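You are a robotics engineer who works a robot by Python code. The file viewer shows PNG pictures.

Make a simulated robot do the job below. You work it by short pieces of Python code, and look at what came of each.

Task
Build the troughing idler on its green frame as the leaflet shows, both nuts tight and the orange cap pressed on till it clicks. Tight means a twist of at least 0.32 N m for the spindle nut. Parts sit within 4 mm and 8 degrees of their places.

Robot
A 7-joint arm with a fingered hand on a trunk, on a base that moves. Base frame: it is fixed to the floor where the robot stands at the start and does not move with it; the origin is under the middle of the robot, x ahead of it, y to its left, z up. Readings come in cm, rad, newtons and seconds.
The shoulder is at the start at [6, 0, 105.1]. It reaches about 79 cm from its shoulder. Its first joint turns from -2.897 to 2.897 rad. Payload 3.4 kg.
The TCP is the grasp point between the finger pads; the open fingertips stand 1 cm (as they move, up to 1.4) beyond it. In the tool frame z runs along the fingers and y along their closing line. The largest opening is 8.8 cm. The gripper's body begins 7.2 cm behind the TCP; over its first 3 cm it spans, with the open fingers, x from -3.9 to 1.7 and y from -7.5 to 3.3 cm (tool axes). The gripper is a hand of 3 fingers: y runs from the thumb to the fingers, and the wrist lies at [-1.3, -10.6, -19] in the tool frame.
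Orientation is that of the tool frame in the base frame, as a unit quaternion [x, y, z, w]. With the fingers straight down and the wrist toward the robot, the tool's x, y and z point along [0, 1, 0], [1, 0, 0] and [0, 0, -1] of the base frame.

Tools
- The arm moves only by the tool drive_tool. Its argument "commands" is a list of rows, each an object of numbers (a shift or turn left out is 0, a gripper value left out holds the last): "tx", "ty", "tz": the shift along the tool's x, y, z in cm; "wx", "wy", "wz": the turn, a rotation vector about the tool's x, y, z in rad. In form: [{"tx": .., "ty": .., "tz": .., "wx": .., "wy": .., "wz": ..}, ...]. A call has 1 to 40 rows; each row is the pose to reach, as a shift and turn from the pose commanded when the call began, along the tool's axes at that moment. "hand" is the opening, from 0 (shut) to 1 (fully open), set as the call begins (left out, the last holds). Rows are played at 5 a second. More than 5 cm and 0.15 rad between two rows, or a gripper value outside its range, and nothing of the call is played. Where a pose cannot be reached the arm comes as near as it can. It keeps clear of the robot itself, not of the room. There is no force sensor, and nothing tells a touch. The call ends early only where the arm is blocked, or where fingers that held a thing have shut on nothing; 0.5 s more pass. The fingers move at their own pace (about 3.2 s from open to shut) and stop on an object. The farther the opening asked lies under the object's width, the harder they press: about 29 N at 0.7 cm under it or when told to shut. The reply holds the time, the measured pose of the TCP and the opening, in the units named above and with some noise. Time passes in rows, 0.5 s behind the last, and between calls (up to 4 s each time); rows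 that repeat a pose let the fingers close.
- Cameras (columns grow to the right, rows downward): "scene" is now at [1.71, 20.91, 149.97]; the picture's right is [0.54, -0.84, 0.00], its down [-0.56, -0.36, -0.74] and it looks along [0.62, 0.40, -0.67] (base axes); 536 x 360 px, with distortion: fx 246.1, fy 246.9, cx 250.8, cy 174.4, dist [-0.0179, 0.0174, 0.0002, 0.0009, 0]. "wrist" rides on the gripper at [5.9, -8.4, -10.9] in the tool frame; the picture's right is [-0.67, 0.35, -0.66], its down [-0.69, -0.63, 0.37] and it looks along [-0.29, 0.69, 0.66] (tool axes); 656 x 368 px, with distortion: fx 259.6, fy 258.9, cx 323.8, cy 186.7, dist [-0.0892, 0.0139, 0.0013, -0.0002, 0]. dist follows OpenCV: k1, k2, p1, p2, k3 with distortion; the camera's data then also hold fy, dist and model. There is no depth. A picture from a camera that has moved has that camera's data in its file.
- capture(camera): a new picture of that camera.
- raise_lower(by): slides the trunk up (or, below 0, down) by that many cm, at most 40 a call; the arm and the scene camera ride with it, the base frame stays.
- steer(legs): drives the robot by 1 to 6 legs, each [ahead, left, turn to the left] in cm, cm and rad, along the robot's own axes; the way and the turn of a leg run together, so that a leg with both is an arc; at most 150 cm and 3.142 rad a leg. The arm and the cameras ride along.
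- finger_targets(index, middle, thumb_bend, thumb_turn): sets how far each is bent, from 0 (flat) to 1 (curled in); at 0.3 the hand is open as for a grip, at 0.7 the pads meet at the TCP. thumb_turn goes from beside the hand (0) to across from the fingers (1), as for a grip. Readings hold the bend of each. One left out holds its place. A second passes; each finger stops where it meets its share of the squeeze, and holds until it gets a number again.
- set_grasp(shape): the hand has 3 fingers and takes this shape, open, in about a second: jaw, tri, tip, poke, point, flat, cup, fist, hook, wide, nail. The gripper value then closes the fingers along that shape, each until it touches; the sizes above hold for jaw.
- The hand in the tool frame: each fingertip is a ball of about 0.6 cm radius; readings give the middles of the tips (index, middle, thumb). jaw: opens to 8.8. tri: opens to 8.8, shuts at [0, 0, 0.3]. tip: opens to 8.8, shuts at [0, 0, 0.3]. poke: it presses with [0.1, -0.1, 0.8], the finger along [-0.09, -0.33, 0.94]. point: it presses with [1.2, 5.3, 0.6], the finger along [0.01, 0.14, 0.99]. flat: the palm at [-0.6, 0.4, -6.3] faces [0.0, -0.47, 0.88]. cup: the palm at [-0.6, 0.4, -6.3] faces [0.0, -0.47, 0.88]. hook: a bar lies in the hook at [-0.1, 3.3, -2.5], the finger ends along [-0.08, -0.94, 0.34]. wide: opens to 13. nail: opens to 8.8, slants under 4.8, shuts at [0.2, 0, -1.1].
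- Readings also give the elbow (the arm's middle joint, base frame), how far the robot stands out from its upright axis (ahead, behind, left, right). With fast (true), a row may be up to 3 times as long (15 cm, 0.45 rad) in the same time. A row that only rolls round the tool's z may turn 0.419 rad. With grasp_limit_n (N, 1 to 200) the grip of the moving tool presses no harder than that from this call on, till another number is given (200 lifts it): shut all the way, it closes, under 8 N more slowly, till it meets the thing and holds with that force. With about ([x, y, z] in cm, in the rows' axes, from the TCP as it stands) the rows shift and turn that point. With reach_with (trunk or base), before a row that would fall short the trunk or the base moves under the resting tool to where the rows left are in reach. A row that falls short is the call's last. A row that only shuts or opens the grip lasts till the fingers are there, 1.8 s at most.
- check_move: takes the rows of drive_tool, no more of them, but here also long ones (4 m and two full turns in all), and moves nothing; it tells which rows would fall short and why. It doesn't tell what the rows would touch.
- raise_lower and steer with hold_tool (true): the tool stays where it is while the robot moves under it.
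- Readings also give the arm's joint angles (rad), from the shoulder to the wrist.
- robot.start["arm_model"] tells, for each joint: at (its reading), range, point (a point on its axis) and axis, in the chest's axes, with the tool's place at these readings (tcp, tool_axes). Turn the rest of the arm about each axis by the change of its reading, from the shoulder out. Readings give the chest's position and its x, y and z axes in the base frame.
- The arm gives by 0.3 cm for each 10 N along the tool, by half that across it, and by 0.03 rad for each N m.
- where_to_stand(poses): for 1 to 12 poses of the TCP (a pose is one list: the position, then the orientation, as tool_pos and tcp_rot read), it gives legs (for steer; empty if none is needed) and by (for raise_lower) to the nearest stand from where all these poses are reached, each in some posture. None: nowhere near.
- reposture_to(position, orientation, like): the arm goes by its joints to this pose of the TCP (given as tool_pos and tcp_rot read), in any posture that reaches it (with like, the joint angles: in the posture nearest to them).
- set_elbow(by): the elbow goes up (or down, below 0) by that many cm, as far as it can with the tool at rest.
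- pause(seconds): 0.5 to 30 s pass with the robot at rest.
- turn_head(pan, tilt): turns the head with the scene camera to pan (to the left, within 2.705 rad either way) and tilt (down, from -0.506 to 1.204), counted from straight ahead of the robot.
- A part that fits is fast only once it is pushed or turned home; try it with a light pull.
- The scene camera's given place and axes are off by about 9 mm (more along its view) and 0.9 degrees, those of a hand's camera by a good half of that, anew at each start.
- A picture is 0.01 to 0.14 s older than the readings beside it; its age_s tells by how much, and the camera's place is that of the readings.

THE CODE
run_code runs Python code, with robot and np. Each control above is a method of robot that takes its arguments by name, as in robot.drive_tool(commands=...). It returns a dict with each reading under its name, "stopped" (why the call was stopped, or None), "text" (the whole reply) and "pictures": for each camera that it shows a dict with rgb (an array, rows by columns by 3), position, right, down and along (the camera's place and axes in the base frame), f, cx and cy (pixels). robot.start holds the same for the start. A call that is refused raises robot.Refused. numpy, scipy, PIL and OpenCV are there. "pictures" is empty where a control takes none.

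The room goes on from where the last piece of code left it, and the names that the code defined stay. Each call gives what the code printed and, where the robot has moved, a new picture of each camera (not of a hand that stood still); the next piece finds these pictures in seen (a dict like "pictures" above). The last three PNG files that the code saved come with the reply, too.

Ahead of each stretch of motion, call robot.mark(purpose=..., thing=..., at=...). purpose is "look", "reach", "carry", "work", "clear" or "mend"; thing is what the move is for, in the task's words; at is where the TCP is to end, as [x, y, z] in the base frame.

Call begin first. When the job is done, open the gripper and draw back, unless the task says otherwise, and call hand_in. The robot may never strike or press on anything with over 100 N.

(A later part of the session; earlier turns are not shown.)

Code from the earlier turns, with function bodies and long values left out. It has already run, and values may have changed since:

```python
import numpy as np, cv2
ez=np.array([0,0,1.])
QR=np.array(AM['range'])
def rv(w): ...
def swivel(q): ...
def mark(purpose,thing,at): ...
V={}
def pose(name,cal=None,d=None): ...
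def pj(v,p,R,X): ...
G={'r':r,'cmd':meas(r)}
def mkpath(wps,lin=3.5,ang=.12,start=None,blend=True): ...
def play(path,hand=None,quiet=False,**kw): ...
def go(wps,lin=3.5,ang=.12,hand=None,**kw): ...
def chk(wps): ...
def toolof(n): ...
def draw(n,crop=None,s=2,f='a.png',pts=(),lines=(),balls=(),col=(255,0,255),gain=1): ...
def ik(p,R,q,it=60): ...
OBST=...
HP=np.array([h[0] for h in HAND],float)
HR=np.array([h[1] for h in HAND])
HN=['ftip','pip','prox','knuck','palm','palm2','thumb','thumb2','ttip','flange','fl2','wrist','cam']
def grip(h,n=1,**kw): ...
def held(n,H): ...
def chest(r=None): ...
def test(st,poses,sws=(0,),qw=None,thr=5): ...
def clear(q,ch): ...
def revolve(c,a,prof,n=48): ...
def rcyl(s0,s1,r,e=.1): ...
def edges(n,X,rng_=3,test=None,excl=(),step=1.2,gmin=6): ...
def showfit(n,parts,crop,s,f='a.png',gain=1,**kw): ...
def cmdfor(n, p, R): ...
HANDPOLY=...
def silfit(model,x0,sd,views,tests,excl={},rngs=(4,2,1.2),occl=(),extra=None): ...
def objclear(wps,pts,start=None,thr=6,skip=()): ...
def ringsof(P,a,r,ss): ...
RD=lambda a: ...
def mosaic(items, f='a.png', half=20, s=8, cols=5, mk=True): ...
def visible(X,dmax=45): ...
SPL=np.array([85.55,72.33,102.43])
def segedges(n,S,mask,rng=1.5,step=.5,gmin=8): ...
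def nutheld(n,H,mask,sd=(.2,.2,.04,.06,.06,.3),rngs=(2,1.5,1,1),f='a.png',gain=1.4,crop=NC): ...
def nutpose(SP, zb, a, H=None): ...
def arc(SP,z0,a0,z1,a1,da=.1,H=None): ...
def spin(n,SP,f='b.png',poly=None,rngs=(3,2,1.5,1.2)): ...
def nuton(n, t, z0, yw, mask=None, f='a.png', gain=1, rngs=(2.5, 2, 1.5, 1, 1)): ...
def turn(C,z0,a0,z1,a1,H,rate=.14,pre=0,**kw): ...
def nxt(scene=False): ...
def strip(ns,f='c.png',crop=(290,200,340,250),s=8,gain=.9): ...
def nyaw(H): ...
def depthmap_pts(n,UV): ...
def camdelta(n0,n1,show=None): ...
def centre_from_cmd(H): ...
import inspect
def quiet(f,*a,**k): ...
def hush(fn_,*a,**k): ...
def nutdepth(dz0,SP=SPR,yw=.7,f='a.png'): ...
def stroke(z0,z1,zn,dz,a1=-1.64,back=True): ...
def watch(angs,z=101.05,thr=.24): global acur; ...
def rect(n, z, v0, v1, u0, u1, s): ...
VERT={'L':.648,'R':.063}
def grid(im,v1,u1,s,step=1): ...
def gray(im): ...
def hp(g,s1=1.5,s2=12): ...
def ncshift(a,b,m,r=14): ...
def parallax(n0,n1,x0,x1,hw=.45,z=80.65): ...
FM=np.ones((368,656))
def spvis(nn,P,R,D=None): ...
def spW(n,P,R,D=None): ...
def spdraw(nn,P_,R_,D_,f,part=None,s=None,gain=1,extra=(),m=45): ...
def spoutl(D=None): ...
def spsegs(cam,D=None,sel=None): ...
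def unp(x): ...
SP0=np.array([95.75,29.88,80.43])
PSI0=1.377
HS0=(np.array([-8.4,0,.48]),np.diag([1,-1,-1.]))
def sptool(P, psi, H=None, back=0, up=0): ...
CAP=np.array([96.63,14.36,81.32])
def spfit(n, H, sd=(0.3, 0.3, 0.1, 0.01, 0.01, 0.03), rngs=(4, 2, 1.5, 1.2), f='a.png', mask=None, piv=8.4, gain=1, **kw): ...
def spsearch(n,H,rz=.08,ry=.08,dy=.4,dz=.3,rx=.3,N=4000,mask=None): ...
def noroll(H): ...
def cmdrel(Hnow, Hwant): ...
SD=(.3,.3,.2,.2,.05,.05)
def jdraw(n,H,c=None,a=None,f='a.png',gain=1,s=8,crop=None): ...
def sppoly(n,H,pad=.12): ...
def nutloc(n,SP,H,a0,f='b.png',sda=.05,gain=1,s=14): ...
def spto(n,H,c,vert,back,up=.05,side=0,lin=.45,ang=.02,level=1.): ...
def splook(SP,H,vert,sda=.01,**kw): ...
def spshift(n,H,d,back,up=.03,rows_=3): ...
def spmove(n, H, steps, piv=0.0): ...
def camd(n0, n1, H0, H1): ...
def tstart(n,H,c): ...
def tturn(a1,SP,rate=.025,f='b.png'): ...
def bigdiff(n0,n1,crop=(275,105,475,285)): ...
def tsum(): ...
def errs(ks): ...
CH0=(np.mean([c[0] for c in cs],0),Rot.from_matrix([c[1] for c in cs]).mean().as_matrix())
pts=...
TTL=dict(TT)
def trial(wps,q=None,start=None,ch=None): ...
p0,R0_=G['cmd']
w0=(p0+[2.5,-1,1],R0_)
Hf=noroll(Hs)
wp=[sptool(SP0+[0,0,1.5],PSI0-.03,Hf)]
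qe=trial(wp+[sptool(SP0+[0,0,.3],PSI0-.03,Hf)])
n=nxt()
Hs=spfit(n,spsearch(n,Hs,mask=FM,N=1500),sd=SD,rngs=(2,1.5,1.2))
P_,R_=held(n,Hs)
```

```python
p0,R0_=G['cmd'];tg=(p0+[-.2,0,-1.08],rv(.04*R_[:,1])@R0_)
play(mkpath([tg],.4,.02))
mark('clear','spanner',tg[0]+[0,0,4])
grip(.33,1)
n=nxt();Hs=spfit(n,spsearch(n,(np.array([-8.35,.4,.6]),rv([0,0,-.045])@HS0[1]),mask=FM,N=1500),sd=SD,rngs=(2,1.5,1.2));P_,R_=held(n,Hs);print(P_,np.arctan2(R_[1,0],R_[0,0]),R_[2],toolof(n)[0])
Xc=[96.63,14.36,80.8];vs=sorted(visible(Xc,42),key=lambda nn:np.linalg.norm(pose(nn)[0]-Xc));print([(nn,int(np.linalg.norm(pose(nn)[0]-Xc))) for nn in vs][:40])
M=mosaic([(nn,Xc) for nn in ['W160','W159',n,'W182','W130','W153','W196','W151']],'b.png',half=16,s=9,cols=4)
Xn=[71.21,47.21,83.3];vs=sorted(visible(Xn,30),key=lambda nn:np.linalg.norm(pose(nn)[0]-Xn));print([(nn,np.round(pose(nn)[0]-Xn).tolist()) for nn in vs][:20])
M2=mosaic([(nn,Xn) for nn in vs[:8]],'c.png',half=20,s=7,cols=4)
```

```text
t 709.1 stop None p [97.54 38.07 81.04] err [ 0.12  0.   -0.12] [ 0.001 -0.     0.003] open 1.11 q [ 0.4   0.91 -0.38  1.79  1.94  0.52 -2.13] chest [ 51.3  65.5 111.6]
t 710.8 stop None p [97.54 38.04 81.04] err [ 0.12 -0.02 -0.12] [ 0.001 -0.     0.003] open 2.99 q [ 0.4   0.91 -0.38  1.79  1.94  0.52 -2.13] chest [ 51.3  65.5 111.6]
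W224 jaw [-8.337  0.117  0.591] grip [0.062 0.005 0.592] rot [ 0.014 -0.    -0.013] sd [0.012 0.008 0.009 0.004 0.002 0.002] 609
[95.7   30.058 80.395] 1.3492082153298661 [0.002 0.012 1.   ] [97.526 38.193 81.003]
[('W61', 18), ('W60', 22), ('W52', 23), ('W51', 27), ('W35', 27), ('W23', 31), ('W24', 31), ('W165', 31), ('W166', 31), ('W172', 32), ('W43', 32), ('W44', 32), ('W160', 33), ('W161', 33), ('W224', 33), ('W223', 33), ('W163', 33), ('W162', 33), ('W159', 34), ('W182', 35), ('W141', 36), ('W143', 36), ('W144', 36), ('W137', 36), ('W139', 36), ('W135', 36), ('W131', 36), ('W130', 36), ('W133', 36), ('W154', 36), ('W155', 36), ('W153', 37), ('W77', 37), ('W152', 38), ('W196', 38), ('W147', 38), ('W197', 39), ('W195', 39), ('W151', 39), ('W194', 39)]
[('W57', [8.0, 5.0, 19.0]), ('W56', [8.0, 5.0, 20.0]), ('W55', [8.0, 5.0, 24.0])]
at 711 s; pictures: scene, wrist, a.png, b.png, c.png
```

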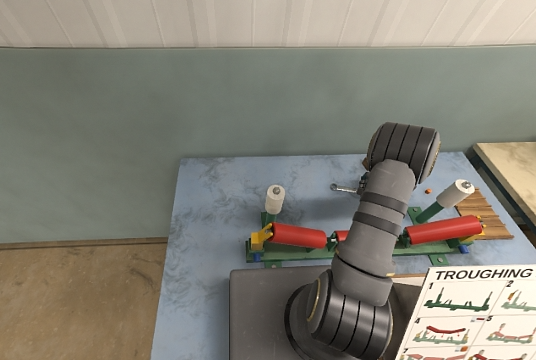

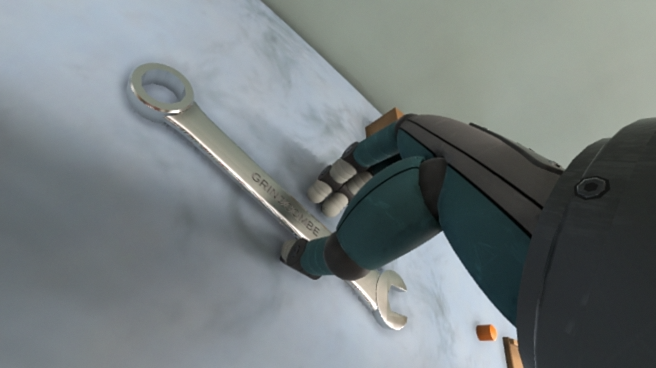

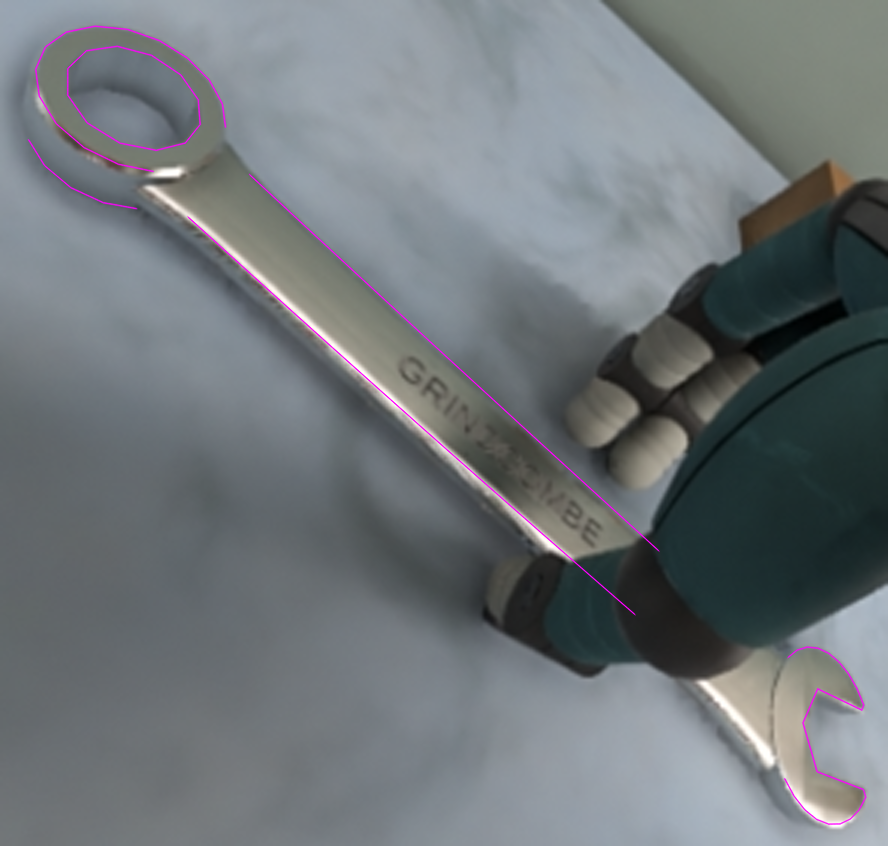

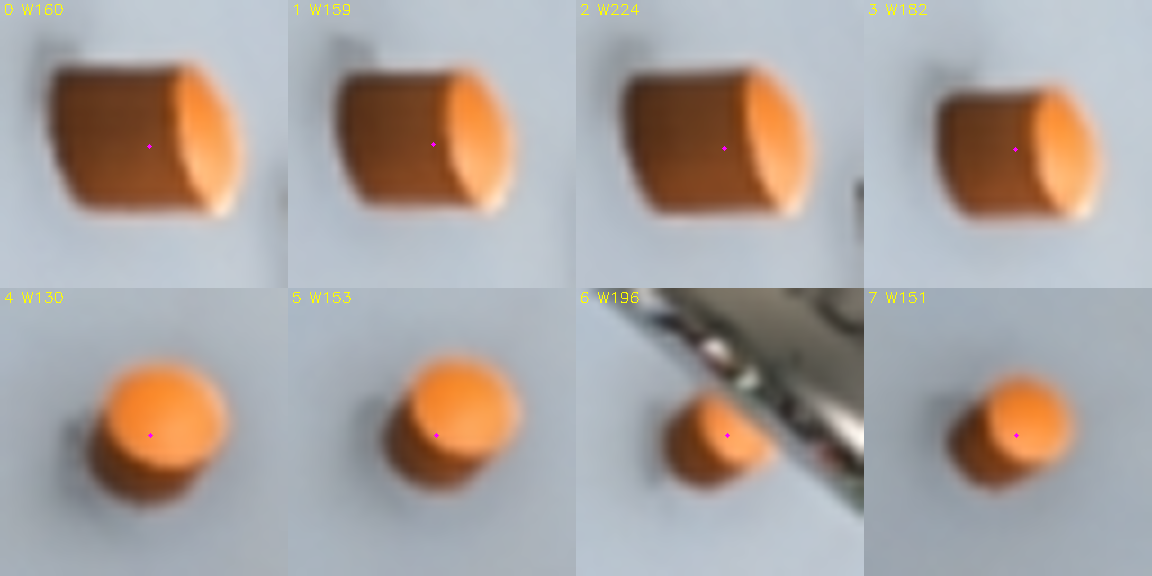

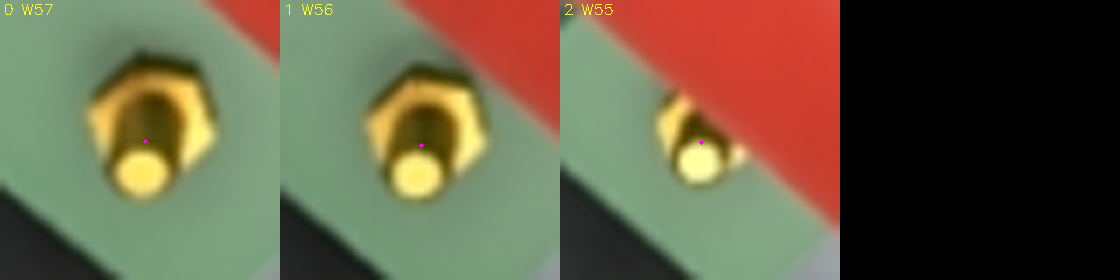

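```python
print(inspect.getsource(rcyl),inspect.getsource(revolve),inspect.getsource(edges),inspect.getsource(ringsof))
for nn in ['W61','W60','W160','W224','W182','W130','W151']:
    m=lambda x:[revolve(np.r_[x[:2],80.05],ez,rcyl(0,x[3],x[2],.03))]
    print(nn,hush(silfit,m,[96.63,14.36,.65,1.3],(.12,.12,.1,.2),[nn],[None],{},rngs=(3,2,1.5,1.2)))
vs=sorted(visible(Xn,45),key=lambda nn:np.linalg.norm(pose(nn)[0]-Xn));print([(nn,np.round(pose(nn)[0]-Xn).astype(int).tolist()) for nn in vs][:24])
M2=mosaic([(nn,Xn) for nn in vs[:24]],'c.png',half=14,s=7,cols=6)
p0,R0_=G['cmd'];RC=lambda a,tl,ro:RD(a)@rv([-tl,0,0])@rv([0,ro,0])
for nm,wp in dict(A=[([98,36,90],RD(-.5)),([98,24,90],RC(-1.5,.1,0))],B=[([98,36,98],RD(-.4)),([99,26,98],RC(-1.5,.1,0))],C=[([99,38,88],RD(-1.)),([99,28,87],RC(-1.6,.1,0))],D=[([100,35,95],RD(-.4)),([100,28,94],RC(-1.3,0,0))]).items():
    print(nm);trial([(p0+[0,0,3],R0_)]+wp+[(np.r_[CAP[:2],85],RC(-1.58,.1,-.03)),(np.r_[CAP[:2],81.1],RC(-1.58,.1,-.03))])
```

```text
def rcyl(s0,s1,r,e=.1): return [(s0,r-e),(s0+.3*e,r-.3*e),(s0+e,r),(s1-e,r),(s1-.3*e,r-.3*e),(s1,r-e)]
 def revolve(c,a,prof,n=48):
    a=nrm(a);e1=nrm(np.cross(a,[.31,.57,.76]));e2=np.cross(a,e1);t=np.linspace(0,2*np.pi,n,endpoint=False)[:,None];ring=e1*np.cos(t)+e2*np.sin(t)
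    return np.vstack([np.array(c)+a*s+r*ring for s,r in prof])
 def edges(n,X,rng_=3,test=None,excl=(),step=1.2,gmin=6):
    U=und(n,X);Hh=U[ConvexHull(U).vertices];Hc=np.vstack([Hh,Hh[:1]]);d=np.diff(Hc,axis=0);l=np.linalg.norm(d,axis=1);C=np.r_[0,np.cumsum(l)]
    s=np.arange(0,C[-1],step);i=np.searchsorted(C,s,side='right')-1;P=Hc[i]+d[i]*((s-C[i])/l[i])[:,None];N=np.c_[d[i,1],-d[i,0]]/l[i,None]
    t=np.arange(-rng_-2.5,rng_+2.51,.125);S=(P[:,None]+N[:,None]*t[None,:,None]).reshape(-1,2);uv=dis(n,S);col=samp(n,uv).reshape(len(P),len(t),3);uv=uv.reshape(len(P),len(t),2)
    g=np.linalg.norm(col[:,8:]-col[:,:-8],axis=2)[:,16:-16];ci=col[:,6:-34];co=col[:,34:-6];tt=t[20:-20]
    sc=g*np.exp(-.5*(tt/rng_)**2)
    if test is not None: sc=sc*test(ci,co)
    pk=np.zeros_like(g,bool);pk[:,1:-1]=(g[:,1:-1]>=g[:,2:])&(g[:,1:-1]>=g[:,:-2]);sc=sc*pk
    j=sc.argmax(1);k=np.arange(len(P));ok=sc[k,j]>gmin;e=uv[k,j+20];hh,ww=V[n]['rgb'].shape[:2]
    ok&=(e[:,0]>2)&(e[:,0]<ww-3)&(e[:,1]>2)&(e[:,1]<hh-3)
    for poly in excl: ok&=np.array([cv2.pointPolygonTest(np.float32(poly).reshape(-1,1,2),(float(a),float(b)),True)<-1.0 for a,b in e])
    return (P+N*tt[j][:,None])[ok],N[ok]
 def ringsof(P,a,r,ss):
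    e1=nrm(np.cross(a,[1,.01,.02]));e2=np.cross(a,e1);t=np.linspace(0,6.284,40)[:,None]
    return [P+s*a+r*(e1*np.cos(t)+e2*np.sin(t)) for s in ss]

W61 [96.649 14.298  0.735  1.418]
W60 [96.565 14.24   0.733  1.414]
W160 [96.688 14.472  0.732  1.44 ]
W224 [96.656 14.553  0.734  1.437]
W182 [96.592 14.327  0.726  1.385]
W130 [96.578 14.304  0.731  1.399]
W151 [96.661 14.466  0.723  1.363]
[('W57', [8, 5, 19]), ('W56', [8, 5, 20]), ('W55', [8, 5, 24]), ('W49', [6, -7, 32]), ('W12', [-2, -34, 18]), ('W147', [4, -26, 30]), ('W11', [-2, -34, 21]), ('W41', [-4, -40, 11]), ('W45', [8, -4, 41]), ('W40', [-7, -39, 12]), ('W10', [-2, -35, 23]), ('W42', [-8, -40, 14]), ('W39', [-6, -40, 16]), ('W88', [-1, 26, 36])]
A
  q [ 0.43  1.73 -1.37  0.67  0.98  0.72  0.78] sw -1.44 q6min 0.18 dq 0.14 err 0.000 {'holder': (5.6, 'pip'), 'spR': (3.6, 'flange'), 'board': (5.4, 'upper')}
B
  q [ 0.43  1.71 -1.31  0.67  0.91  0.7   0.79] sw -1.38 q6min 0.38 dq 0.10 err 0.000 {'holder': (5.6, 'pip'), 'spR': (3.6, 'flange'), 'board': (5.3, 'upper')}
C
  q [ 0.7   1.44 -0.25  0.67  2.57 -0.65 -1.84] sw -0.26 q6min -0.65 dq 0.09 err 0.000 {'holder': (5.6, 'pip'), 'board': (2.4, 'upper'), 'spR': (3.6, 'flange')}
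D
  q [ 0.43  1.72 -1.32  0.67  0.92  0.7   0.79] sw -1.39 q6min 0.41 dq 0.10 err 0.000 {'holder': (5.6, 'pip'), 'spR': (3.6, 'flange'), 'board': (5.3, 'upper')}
at 711 s; pictures: c.png
```

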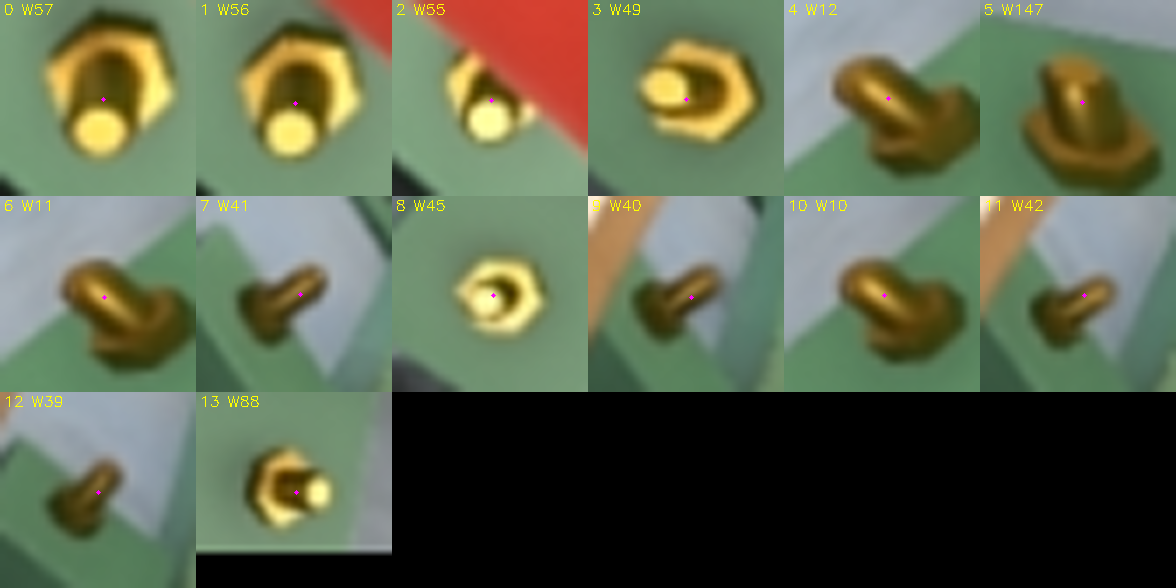

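```python
p0,R0_=G['cmd'];RCAP=RC(-1.58,.1,-.02);CAPB=np.array([96.63,14.38,80.05])
play([(p0+[0,0,z],R0_) for z in(.5,1.7,3.2)])
mark('reach','orange cap',CAPB+[0,0,1.25])
go([([98,36,97],RD(-.4)),([99,26,97],RC(-1.5,.1,0))],lin=3,ang=.12,hand=.3,grasp_limit_n=8)
qe=trial([(np.r_[CAP[:2],85],RCAP),(np.r_[CAP[:2],81.2],RCAP)])
n=nxt(True)
```

```text
t 712.0 stop None p [97.47 37.92 84.4 ] err [ 0.05 -0.14  0.04] [ 0.001 -0.     0.003] open 2.99 q [ 0.4   0.81 -0.39  1.83  1.8   0.5  -2.  ] chest [ 51.3  65.5 111.6]
t 715.5 stop None p [98.97 26.3  96.98] err [-0.03  0.3  -0.02] [-0.002 -0.002 -0.   ] open 2.76 q [-0.14  1.27 -1.35  1.4   0.91  0.71  0.47] chest [ 51.3  65.5 111.6]
  q [ 0.42  1.71 -1.31  0.69  0.92  0.69  0.77] sw -1.38 q6min 0.67 dq 0.08 err 0.000 {'spR': (3.5, 'flange'), 'board': (5.4, 'upper')}
at 716 s; pictures: scene, wrist
```

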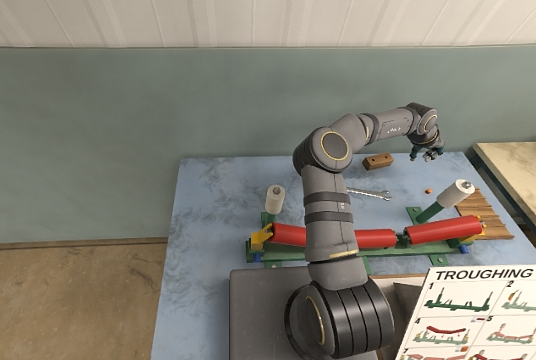

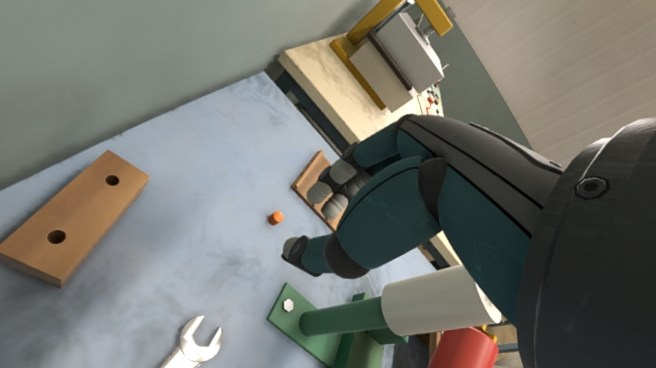

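```python
CAPR,CAPH=.73,1.41
def orange(ci,co):
    f=lambda c:(c[...,0]-c[...,2])/(c.sum(-1)+20)
    return np.clip((f(ci)-f(co))*6,0,1)
def capfit(n,c,f='a.png',sd=(.3,.3,.02),ex=None,s=12):
    m=lambda x:[revolve(x[:3],ez,rcyl(0,CAPH,CAPR,.03))]
    x=hush(silfit,m,c,sd,[n],[orange],{n:[HANDPOLY] if ex is None else ex},rngs=(4,2,1.5,1.2));p,R=toolof(n);print(n,'cap bottom',x,'in hand',R.T@(x-p),'top',R.T@(x+[0,0,CAPH]-p))
    uv=pj(V[n],*pose(n),x+[0,0,.7])[0].astype(int)
    if f: showfit(n,m(x),(uv[0]-35,uv[1]-35,uv[0]+35,uv[1]+35),s,f)
    return x
cb=capfit(n,CAPB,f=None)
wp=[(np.r_[cb[:2],85.3]+[.3,.3,0],RCAP)];chk(wp+[(np.r_[cb[:2],81.2]+[.2,0,0],RCAP)])
go(wp,lin=2.)
q=np.array(G['r']['joint angles']);print('sw',swivel(q),{k:(round(float(d),1),m) for k,(d,m) in clear(q,chest()).items() if d<9})
n=nxt(True);cb=capfit(n,cb);draw('S'+n[1:],(350,100,500,230),7,'b.png')
```

```text
W225 cap bottom [96.728 14.557 80.047] in hand [-3.212  9.69  17.875] top [-3.206  9.83  16.472]
every row is in reach
fingertips at the last pose, as now bent (base frame): [[87.9, 43.8, 81.1], [86.6, 43.3, 81.1], [86.2, 47.3, 80.8]]
t 718.0 stop None p [96.82 14.96 85.38] err [-0.21  0.11  0.08] [ 0.002 -0.002  0.001] open 2.76 q [ 0.36  1.6  -1.27  0.81  0.9   0.7   0.7 ] chest [ 51.3  65.5 111.6]
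sw -1.3096365500907272 {'board': (5.7, 'upper'), 'table': (4.2, 'ttip'), 'spR': (4.0, 'flange')}
W226 cap bottom [96.698 14.413 80.048] in hand [-0.199 -0.107  5.222] top [-0.223  0.032  3.819]
at 718 s; pictures: scene, wrist, a.png, b.png
```

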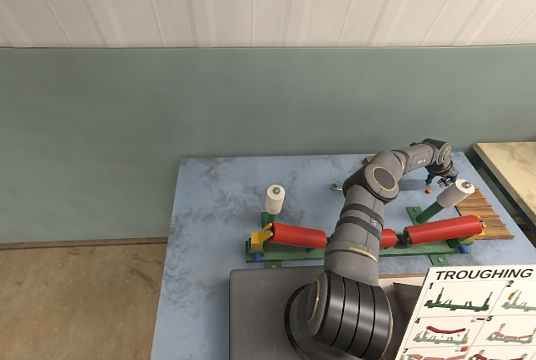

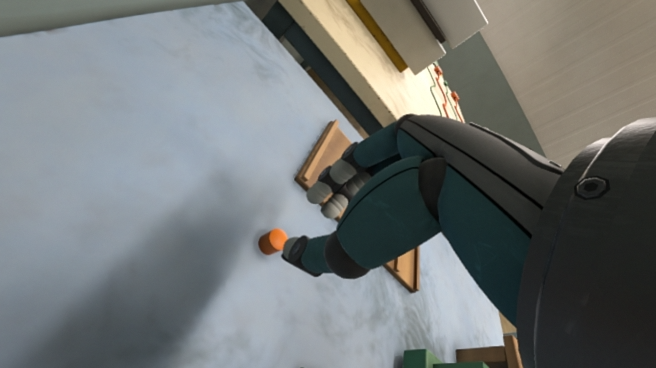

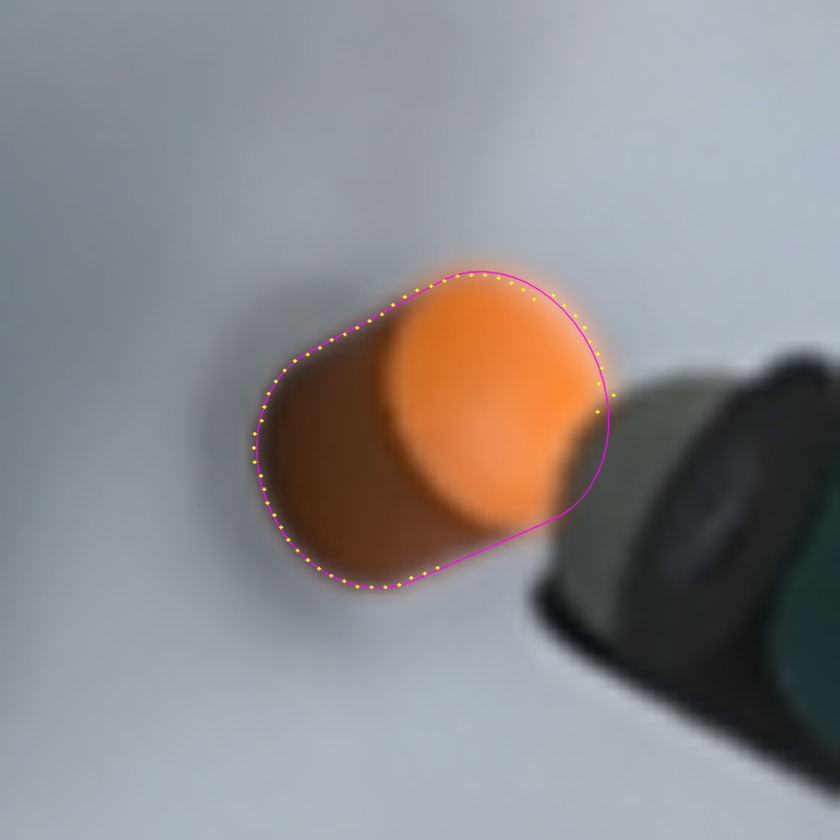

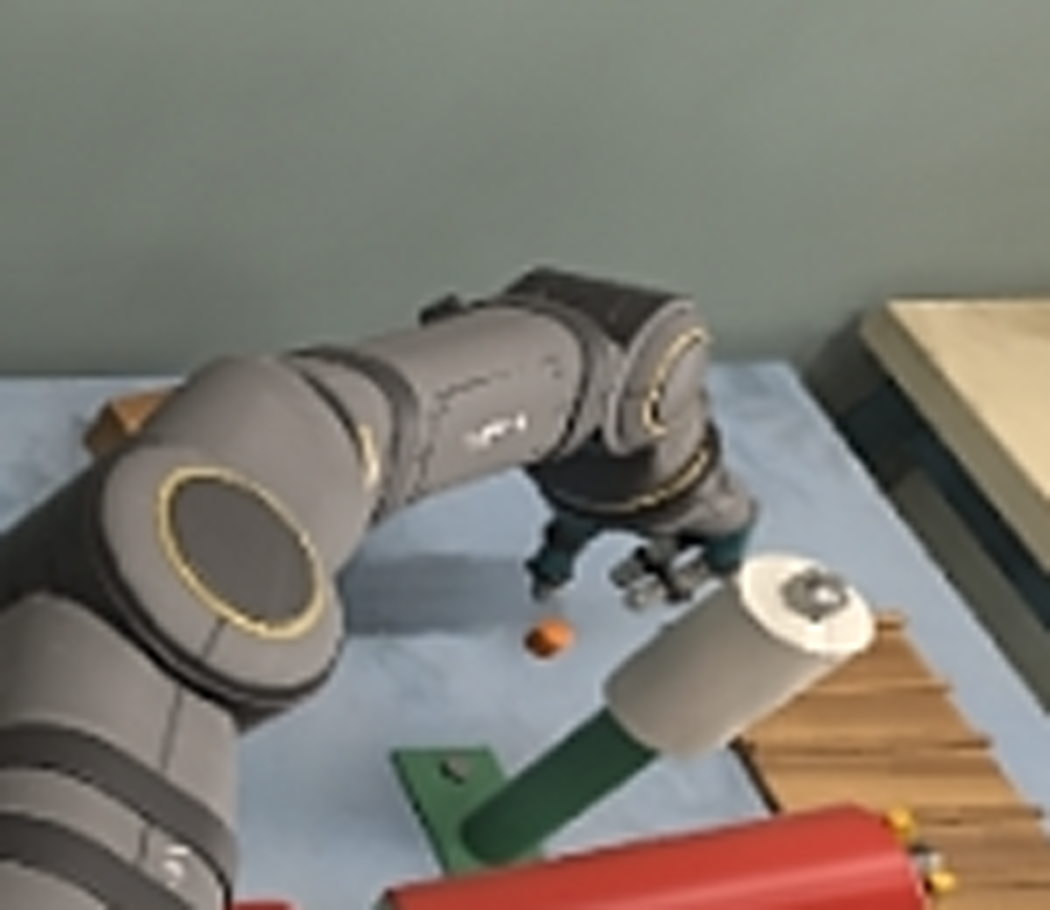

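```python
n=nxt(True);print(n)
cb=capfit(n,cb,'c1.png')
draw(n,(0,0,656,368),2,'c2.png')
draw('S'+n[1:],(0,0,536,360),2,'c3.png')
```

```text
W227
W227 cap bottom [96.7   14.42  80.042] in hand [-0.198 -0.114  5.227] top [-0.221  0.025  3.824]
at 718 s; pictures: c1.png, c2.png, c3.png
```

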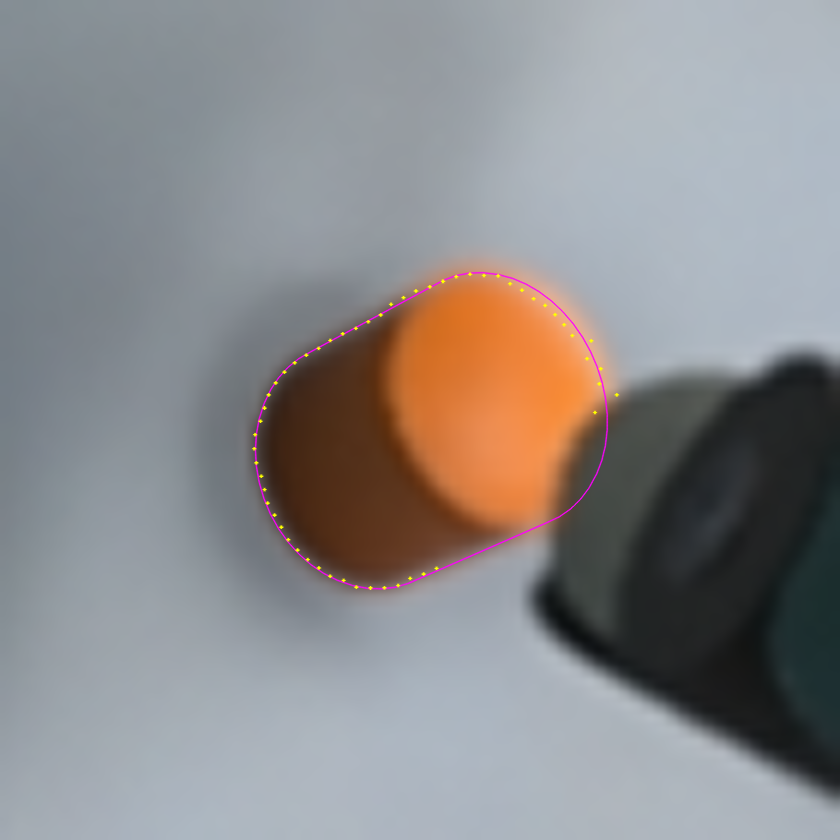

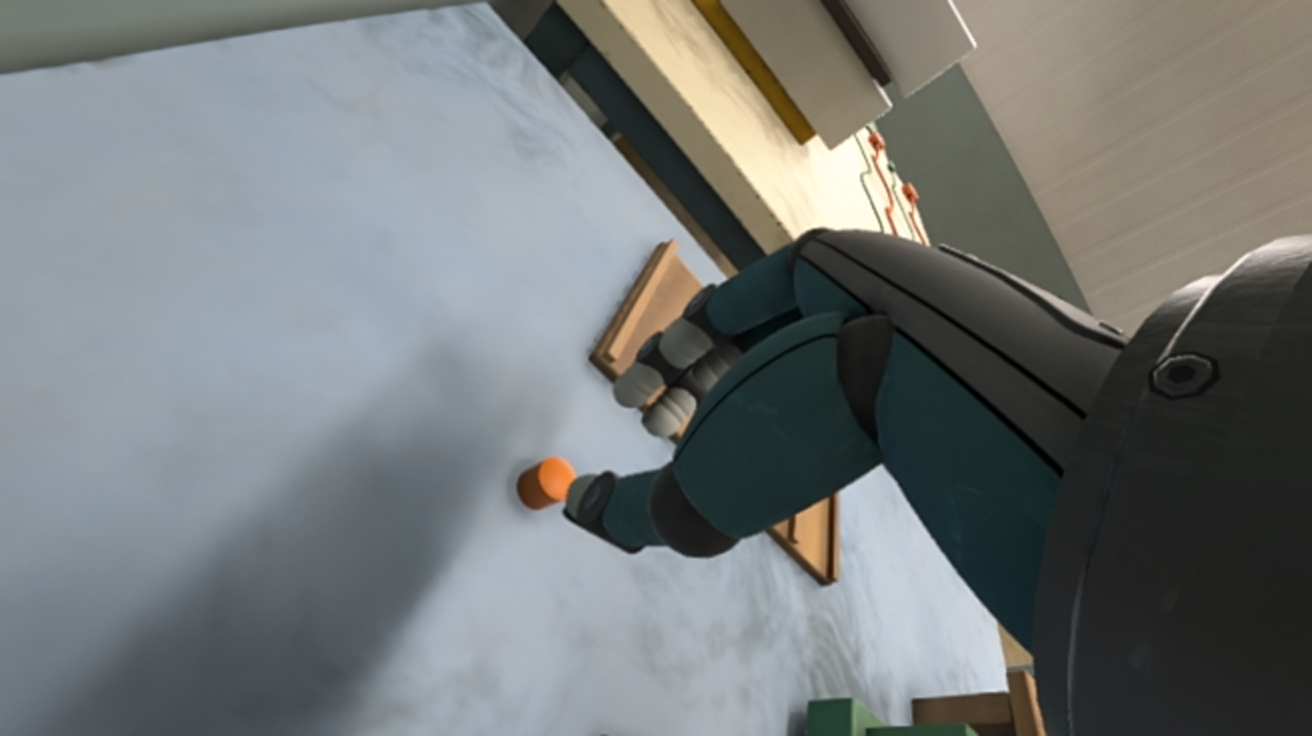

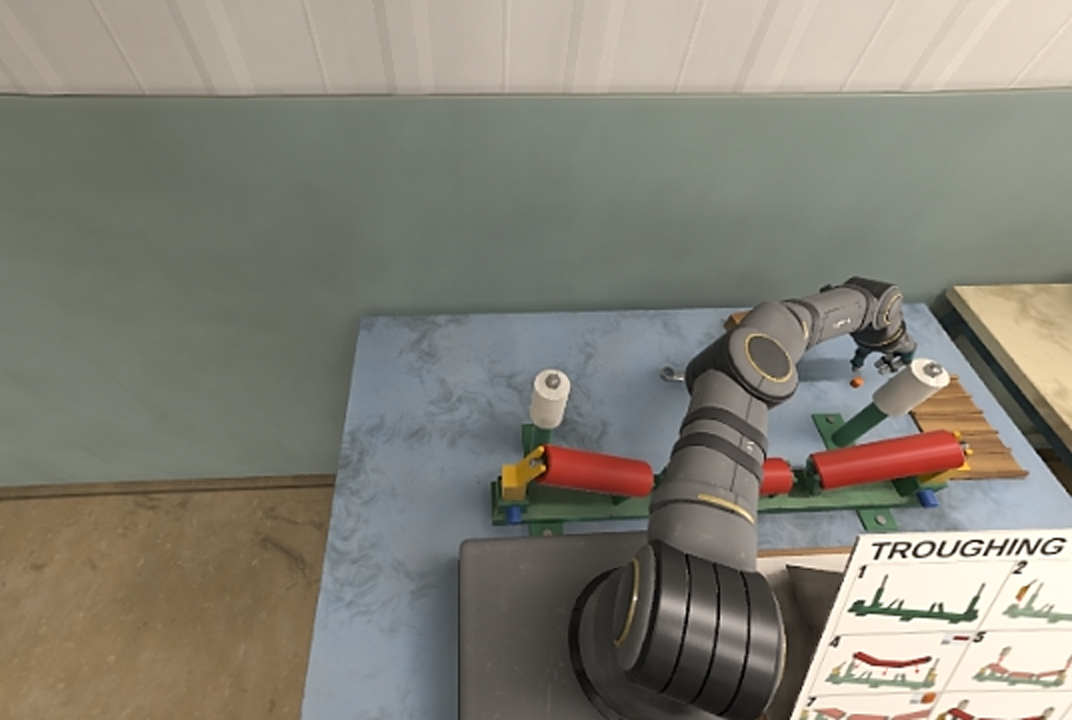

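```python
NIP=np.array([71.21,47.21,83.85])
for st in [(30,68,0),(35,67,0),(42,66,0),(51.2,65.5,0),(40,72,0)]:
    test(st,[('a%.2f t%.1f'%(a,t),NIP+[0,0,.1],RC(a,t,-.02)) for a in(-1.3,-1.58,-1.8) for t in(.1,)],(-.8,),(.9,.7,.7),3.5)
print(HN)
```

```text
stand (30, 68, 0)
   a-1.30 t0.1 D 33.7 sw -0.8 [-0.61  1.03 -0.93  2.14  0.39  0.06  0.98]  {'riser': (1.9, 'thumb'), 'table': (2.7, 'ttip'), 'beam': (1.9, 'ftip'), 'forks': (1.6, 'cam'), 'mid': (1.4, 'pip'), 'wingL': (0.9, 'cam')}
   a-1.58 t0.1 D 36.7 sw -0.8 [-0.6   1.06 -0.91  2.01  0.05  0.35  1.54]  {'riser': (1.7, 'pip'), 'table': (2.7, 'ttip'), 'beam': (2.3, 'ttip'), 'forks': (1.4, 'cam'), 'mid': (1.6, 'thumb'), 'wingL': (0.7, 'cam')}
   a-1.80 t0.1 D 39.3 sw -0.8 [-0.55  1.09 -0.9   1.89  0.08  0.57  1.68]  {'riser': (1.0, 'pip'), 'gusL': (3.2, 'pip'), 'table': (2.7, 'ttip'), 'beam': (1.9, 'ttip'), 'forks': (1.6, 'cam'), 'mid': (0.7, 'thumb2'), 'wingL': (2.1, 'cam')}
stand (35, 67, 0)
   a-1.30 t0.1 D 28.9 sw -0.8 [-0.7   0.98 -0.95  2.34 -0.08 -0.06  1.47]  {'riser': (1.9, 'thumb'), 'table': (2.7, 'ttip'), 'beam': (1.9, 'ftip'), 'forks': (1.6, 'cam'), 'mid': (1.4, 'pip'), 'wingL': (0.9, 'cam')}
   a-1.58 t0.1 D 31.8 sw -0.8 [-0.69  1.01 -0.94  2.22  0.03  0.23  1.58]  {'riser': (1.7, 'pip'), 'table': (2.7, 'ttip'), 'beam': (2.3, 'ttip'), 'forks': (1.4, 'cam'), 'mid': (1.6, 'thumb'), 'wingL': (0.7, 'cam')}
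   a-1.80 t0.1 D 34.4 sw -0.8 [-0.66  1.04 -0.93  2.11  0.08  0.45  1.69]  {'riser': (1.0, 'pip'), 'gusL': (3.2, 'pip'), 'table': (2.7, 'ttip'), 'beam': (1.9, 'ttip'), 'forks': (1.6, 'cam'), 'mid': (0.7, 'thumb2'), 'wingL': (2.1, 'cam')}
stand (42, 66, 0)
   a-1.30 t0.1 D 22.5 sw -0.8 [-0.76  0.92 -0.94  2.6   0.15 -0.24  1.26] LIM {'riser': (1.9, 'thumb'), 'table': (2.7, 'ttip'), 'beam': (1.9, 'ftip'), 'forks': (1.6, 'cam'), 'mid': (1.4, 'pip'), 'wingL': (0.9, 'cam')}
   a-1.58 t0.1 D 25.2 sw -0.8 [-0.79  0.95 -0.95  2.49 -0.29  0.07  1.94]  {'riser': (1.7, 'pip'), 'table': (2.7, 'ttip'), 'beam': (2.3, 'ttip'), 'forks': (1.4, 'cam'), 'mid': (1.6, 'thumb'), 'wingL': (0.7, 'cam')}
   a-1.80 t0.1 D 27.7 sw -0.8 [-0.77  0.97 -0.95  2.39  0.07  0.28  1.73]  {'riser': (1.0, 'pip'), 'gusL': (3.2, 'pip'), 'table': (2.7, 'ttip'), 'beam': (1.9, 'ttip'), 'forks': (1.6, 'cam'), 'mid': (0.7, 'thumb2'), 'wingL': (2.1, 'cam')}
stand (51.2, 65.5, 0)
   a-1.30 t0.1 D 15.3 sw -0.8 [-0.59  0.86 -0.81  2.87  0.26 -0.6   1.11] LIM {'riser': (1.9, 'thumb'), 'table': (2.7, 'ttip'), 'beam': (1.9, 'ftip'), 'forks': (1.6, 'cam'), 'mid': (1.4, 'pip'), 'wingL': (0.9, 'cam')}
   a-1.58 t0.1 D 17.4 sw -0.8 [-0.76  0.88 -0.87  2.79  0.47 -0.24  1.2 ] LIM {'riser': (1.7, 'pip'), 'table': (2.7, 'ttip'), 'beam': (2.3, 'ttip'), 'forks': (1.4, 'cam'), 'mid': (1.6, 'thumb'), 'wingL': (0.7, 'cam')}
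   a-1.80 t0.1 D 19.6 sw -0.8 [-0.8   0.9  -0.91  2.71  2.14 -0.05 -0.31] LIM {'riser': (1.0, 'pip'), 'gusL': (3.2, 'pip'), 'table': (2.7, 'ttip'), 'beam': (1.9, 'ttip'), 'forks': (1.6, 'cam'), 'mid': (0.7, 'thumb2'), 'wingL': (2.1, 'cam')}
stand (40, 72, 0)
   a-1.30 t0.1 D 26.5 sw -0.8 [-0.49  0.96 -0.95  2.44 -0.11 -0.28  1.33]  {'riser': (1.9, 'thumb'), 'table': (2.7, 'ttip'), 'beam': (1.9, 'ftip'), 'forks': (1.6, 'cam'), 'mid': (1.4, 'pip'), 'wingL': (0.9, 'cam')}
   a-1.58 t0.1 D 29.0 sw -0.8 [-0.53  0.98 -0.95  2.34 -0.16  0.02  1.63]  {'riser': (1.7, 'pip'), 'table': (2.7, 'ttip'), 'beam': (2.3, 'ttip'), 'forks': (1.4, 'cam'), 'mid': (1.6, 'thumb'), 'wingL': (0.7, 'cam')}
   a-1.80 t0.1 D 31.4 sw -0.8 [-0.52  1.   -0.94  2.24  0.03  0.24  1.61]  {'riser': (1.0, 'pip'), 'gusL': (3.2, 'pip'), 'table': (2.7, 'ttip'), 'beam': (1.9, 'ttip'), 'forks': (1.6, 'cam'), 'mid': (0.7, 'thumb2'), 'wingL': (2.1, 'cam')}
['ftip', 'pip', 'prox', 'knuck', 'palm', 'palm2', 'thumb', 'thumb2', 'ttip', 'flange', 'fl2', 'wrist', 'cam']
at 718 s; pictures: none, as the robot has not moved
```

```python
for a,b,c in zip(HN,HP,HR): print(a,b,c)
def hclear(p,R,thr=3):
    pts=np.array(p)+HP@R.T;out={}
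    for k,f in OBST.items():
        d=f(pts)-HR;i=d.argmin()
        if d[i]<thr and k!='table': out[k]=(round(float(d[i]),1),HN[i])
    return out
for a in(-1.4,-1.58,-1.7,-1.8):
    for t in(-.1,0,.1,.2,.3):
        for ro in(-.1,0,.1):
            o=hclear(NIP+[0,0,.1],RC(a,t,ro));m=min(v[0] for v in o.values())
            if m>1.1: print(a,t,ro,m,o)
```

```text
ftip [0.  2.  0.3] 0.7
pip [-0.2  3.8 -3.3] 1.4
prox [-0.2  3.  -5.5] 1.5
knuck [-0.5  1.8 -7.8] 2.0
palm [-1. -1. -9.] 2.6
palm2 [ -1.   -3.5 -10. ] 2.9
thumb [ 0.6 -3.8 -4.5] 1.1
thumb2 [ 0.  -4.5 -7. ] 1.8
ttip [ 0.  -2.   0.3] 0.7
flange [ -1.3  -6.4 -13.4] 4.1
fl2 [ -1.3  -8.5 -16.2] 4.2
wrist [ -1.3 -10.6 -19. ] 4.6
cam [  5.9  -9.3 -11.6] 2.2
-1.4 -0.1 0 1.6 {'riser': (2.2, 'ttip'), 'beam': (2.0, 'ftip'), 'mid': (1.6, 'prox')}
-1.4 -0.1 0.1 2.0 {'riser': (2.0, 'pip'), 'beam': (2.0, 'ftip'), 'mid': (2.1, 'prox')}
-1.4 0 -0.1 1.2 {'riser': (2.1, 'ttip'), 'beam': (2.1, 'ftip'), 'forks': (1.9, 'cam'), 'mid': (1.2, 'prox'), 'wingL': (1.2, 'cam')}
-1.4 0 0 1.7 {'riser': (2.2, 'ttip'), 'beam': (2.0, 'ftip'), 'forks': (2.5, 'cam'), 'mid': (1.7, 'prox'), 'wingL': (2.0, 'cam')}
-1.4 0 0.1 2.0 {'riser': (2.0, 'pip'), 'beam': (2.0, 'ftip'), 'mid': (2.1, 'pip'), 'wingL': (2.9, 'cam')}
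-1.4 0.1 0.1 1.7 {'riser': (1.8, 'thumb'), 'beam': (2.1, 'ftip'), 'forks': (2.3, 'cam'), 'mid': (2.1, 'pip'), 'wingL': (1.7, 'cam')}
-1.58 -0.1 -0.1 1.2 {'riser': (1.9, 'pip'), 'beam': (2.4, 'ftip'), 'forks': (2.8, 'cam'), 'mid': (1.2, 'thumb')}
-1.58 -0.1 0 1.6 {'riser': (1.6, 'pip'), 'beam': (2.3, 'ftip'), 'mid': (1.7, 'thumb')}
-1.58 -0.1 0.1 1.2 {'riser': (1.2, 'pip'), 'beam': (2.3, 'ftip'), 'mid': (2.1, 'thumb')}
-1.58 0 -0.1 1.2 {'riser': (1.9, 'pip'), 'beam': (2.4, 'ttip'), 'forks': (1.9, 'cam'), 'mid': (1.2, 'thumb'), 'wingL': (1.8, 'cam')}
-1.58 0 0 1.6 {'riser': (1.6, 'pip'), 'beam': (2.3, 'ttip'), 'forks': (2.5, 'cam'), 'mid': (1.7, 'thumb'), 'wingL': (2.2, 'cam')}
-1.58 0 0.1 1.3 {'riser': (1.3, 'pip'), 'beam': (2.3, 'ttip'), 'mid': (2.1, 'thumb'), 'wingL': (2.8, 'cam')}
-1.58 0.1 0.1 1.3 {'riser': (1.3, 'pip'), 'beam': (2.3, 'ttip'), 'forks': (2.1, 'cam'), 'mid': (2.1, 'thumb'), 'wingL': (1.4, 'cam')}
-1.7 0 0 1.2 {'riser': (1.2, 'pip'), 'beam': (2.1, 'ttip'), 'forks': (2.5, 'cam'), 'mid': (1.2, 'thumb'), 'wingL': (2.8, 'cam')}
-1.7 0.1 0 1.2 {'riser': (1.3, 'pip'), 'beam': (2.1, 'ttip'), 'forks': (1.6, 'cam'), 'mid': (1.2, 'thumb'), 'wingL': (1.4, 'cam')}
at 718 s; pictures: none, as the robot has not moved
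```

```python
for t,ro in[(.1,-.02),(.05,0),(.03,0),(0,0),(0,.03),(.03,.04)]:
    Rp=RC(-1.58,t,ro);pp=cb+[0,0,.95]-Rp@np.array([-.2,0,.3])
    print(t,ro,pp);trial([(pp,Rp)],ch=chest())
print(QR)
```

```text
0.1 -0.02 [96.906 14.448 81.287]
  q [ 0.42  1.7  -1.29  0.69  0.89  0.68  0.79] sw -1.35 q6min 0.68 dq 0.05 err 0.000 {'board': (5.3, 'upper'), 'spR': (3.8, 'flange')}
0.05 0 [96.9   14.433 81.292]
  q [ 0.46  1.68 -1.25  0.65  0.91  0.71  0.75] sw -1.31 q6min 0.70 dq 0.06 err 0.000 {'board': (4.8, 'upper'), 'spR': (3.5, 'fl2')}
0.03 0 [96.9   14.427 81.292]
  q [ 0.49  1.68 -1.25  0.61  0.91  0.74  0.75] sw -1.30 q6min 0.70 dq 0.08 err 0.000 {'board': (4.5, 'upper'), 'spR': (3.5, 'fl2')}
0 0 [96.9   14.418 81.292]
  q [ 0.54  1.68 -1.25  0.54  0.91  0.78  0.75] sw -1.29 q6min 0.71 dq 0.10 err 0.000 {'board': (4.1, 'upper'), 'spR': (3.4, 'fore')}
0 0.03 [96.891 14.418 81.298]
  q [ 0.5   1.66 -1.21  0.62  0.93  0.73  0.71] sw -1.26 q6min 0.70 dq 0.07 err 0.000 {'board': (4.4, 'upper'), 'spR': (2.8, 'wrist')}
0.03 0.04 [96.888 14.428 81.3  ]
  q [ 0.46  1.65 -1.21  0.7   0.94  0.68  0.7 ] sw -1.26 q6min 0.68 dq 0.04 err 0.000 {'board': (4.8, 'upper'), 'spR': (2.8, 'fl2')}
[[-2.862  2.862]
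 [-1.466  2.059]
 [-2.566  2.566]
 [ 0.035  2.566]
 [-2.862  2.862]
 [-2.007  2.007]
 [-3.002  3.002]]
at 718 s; pictures: none, as the robot has not moved
```

```python
RCAP=RC(-1.58,0,0);pp=cb+[0,0,.95]-RCAP@np.array([-.2,0,.3]);print(pp)
tg=cmdfor(n,pp+[0,0,1.4],RCAP);tg2=cmdfor(n,pp,RCAP)
print(chk([tg,tg2]))
```

```text
[96.9   14.418 81.292]
every row is in reach
fingertips at the last pose, as now bent (base frame): [[87.9, 43.7, 81.0], [86.6, 43.3, 81.0], [86.2, 47.3, 81.1]]
None
at 718 s; pictures: scene, wrist
```

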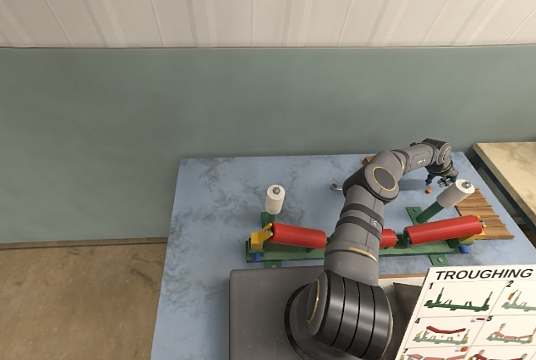

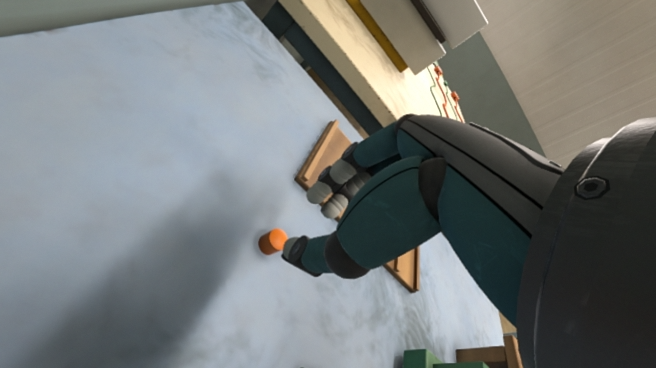

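```python
mark('reach','orange cap',pp)
go([tg],1.,.035)
n=nxt();cb2=capfit(n,cb,'c1.png');print(toolof(n))
draw(n,(220,120,420,300),5,'c2.png')
```

```text
t 719.4 stop None p [96.95 14.56 82.72] err [ 0.02  0.1  -0.02] [-0.005 -0.     0.003] open 2.76 q [ 0.52  1.65 -1.24  0.58  0.9   0.79  0.73] chest [ 51.3  65.4 111.6]
W228 cap bottom [96.662 14.266 80.041] in hand [-0.277  0.13   2.766] top [-0.279  0.136  1.356]
(array([96.944, 14.406, 82.807]), array([[ 1.   , -0.006, -0.002],
       [-0.006, -1.   , -0.004],
       [-0.002,  0.004, -1.   ]]))
at 719 s; pictures: scene, wrist, c1.png, c2.png
```

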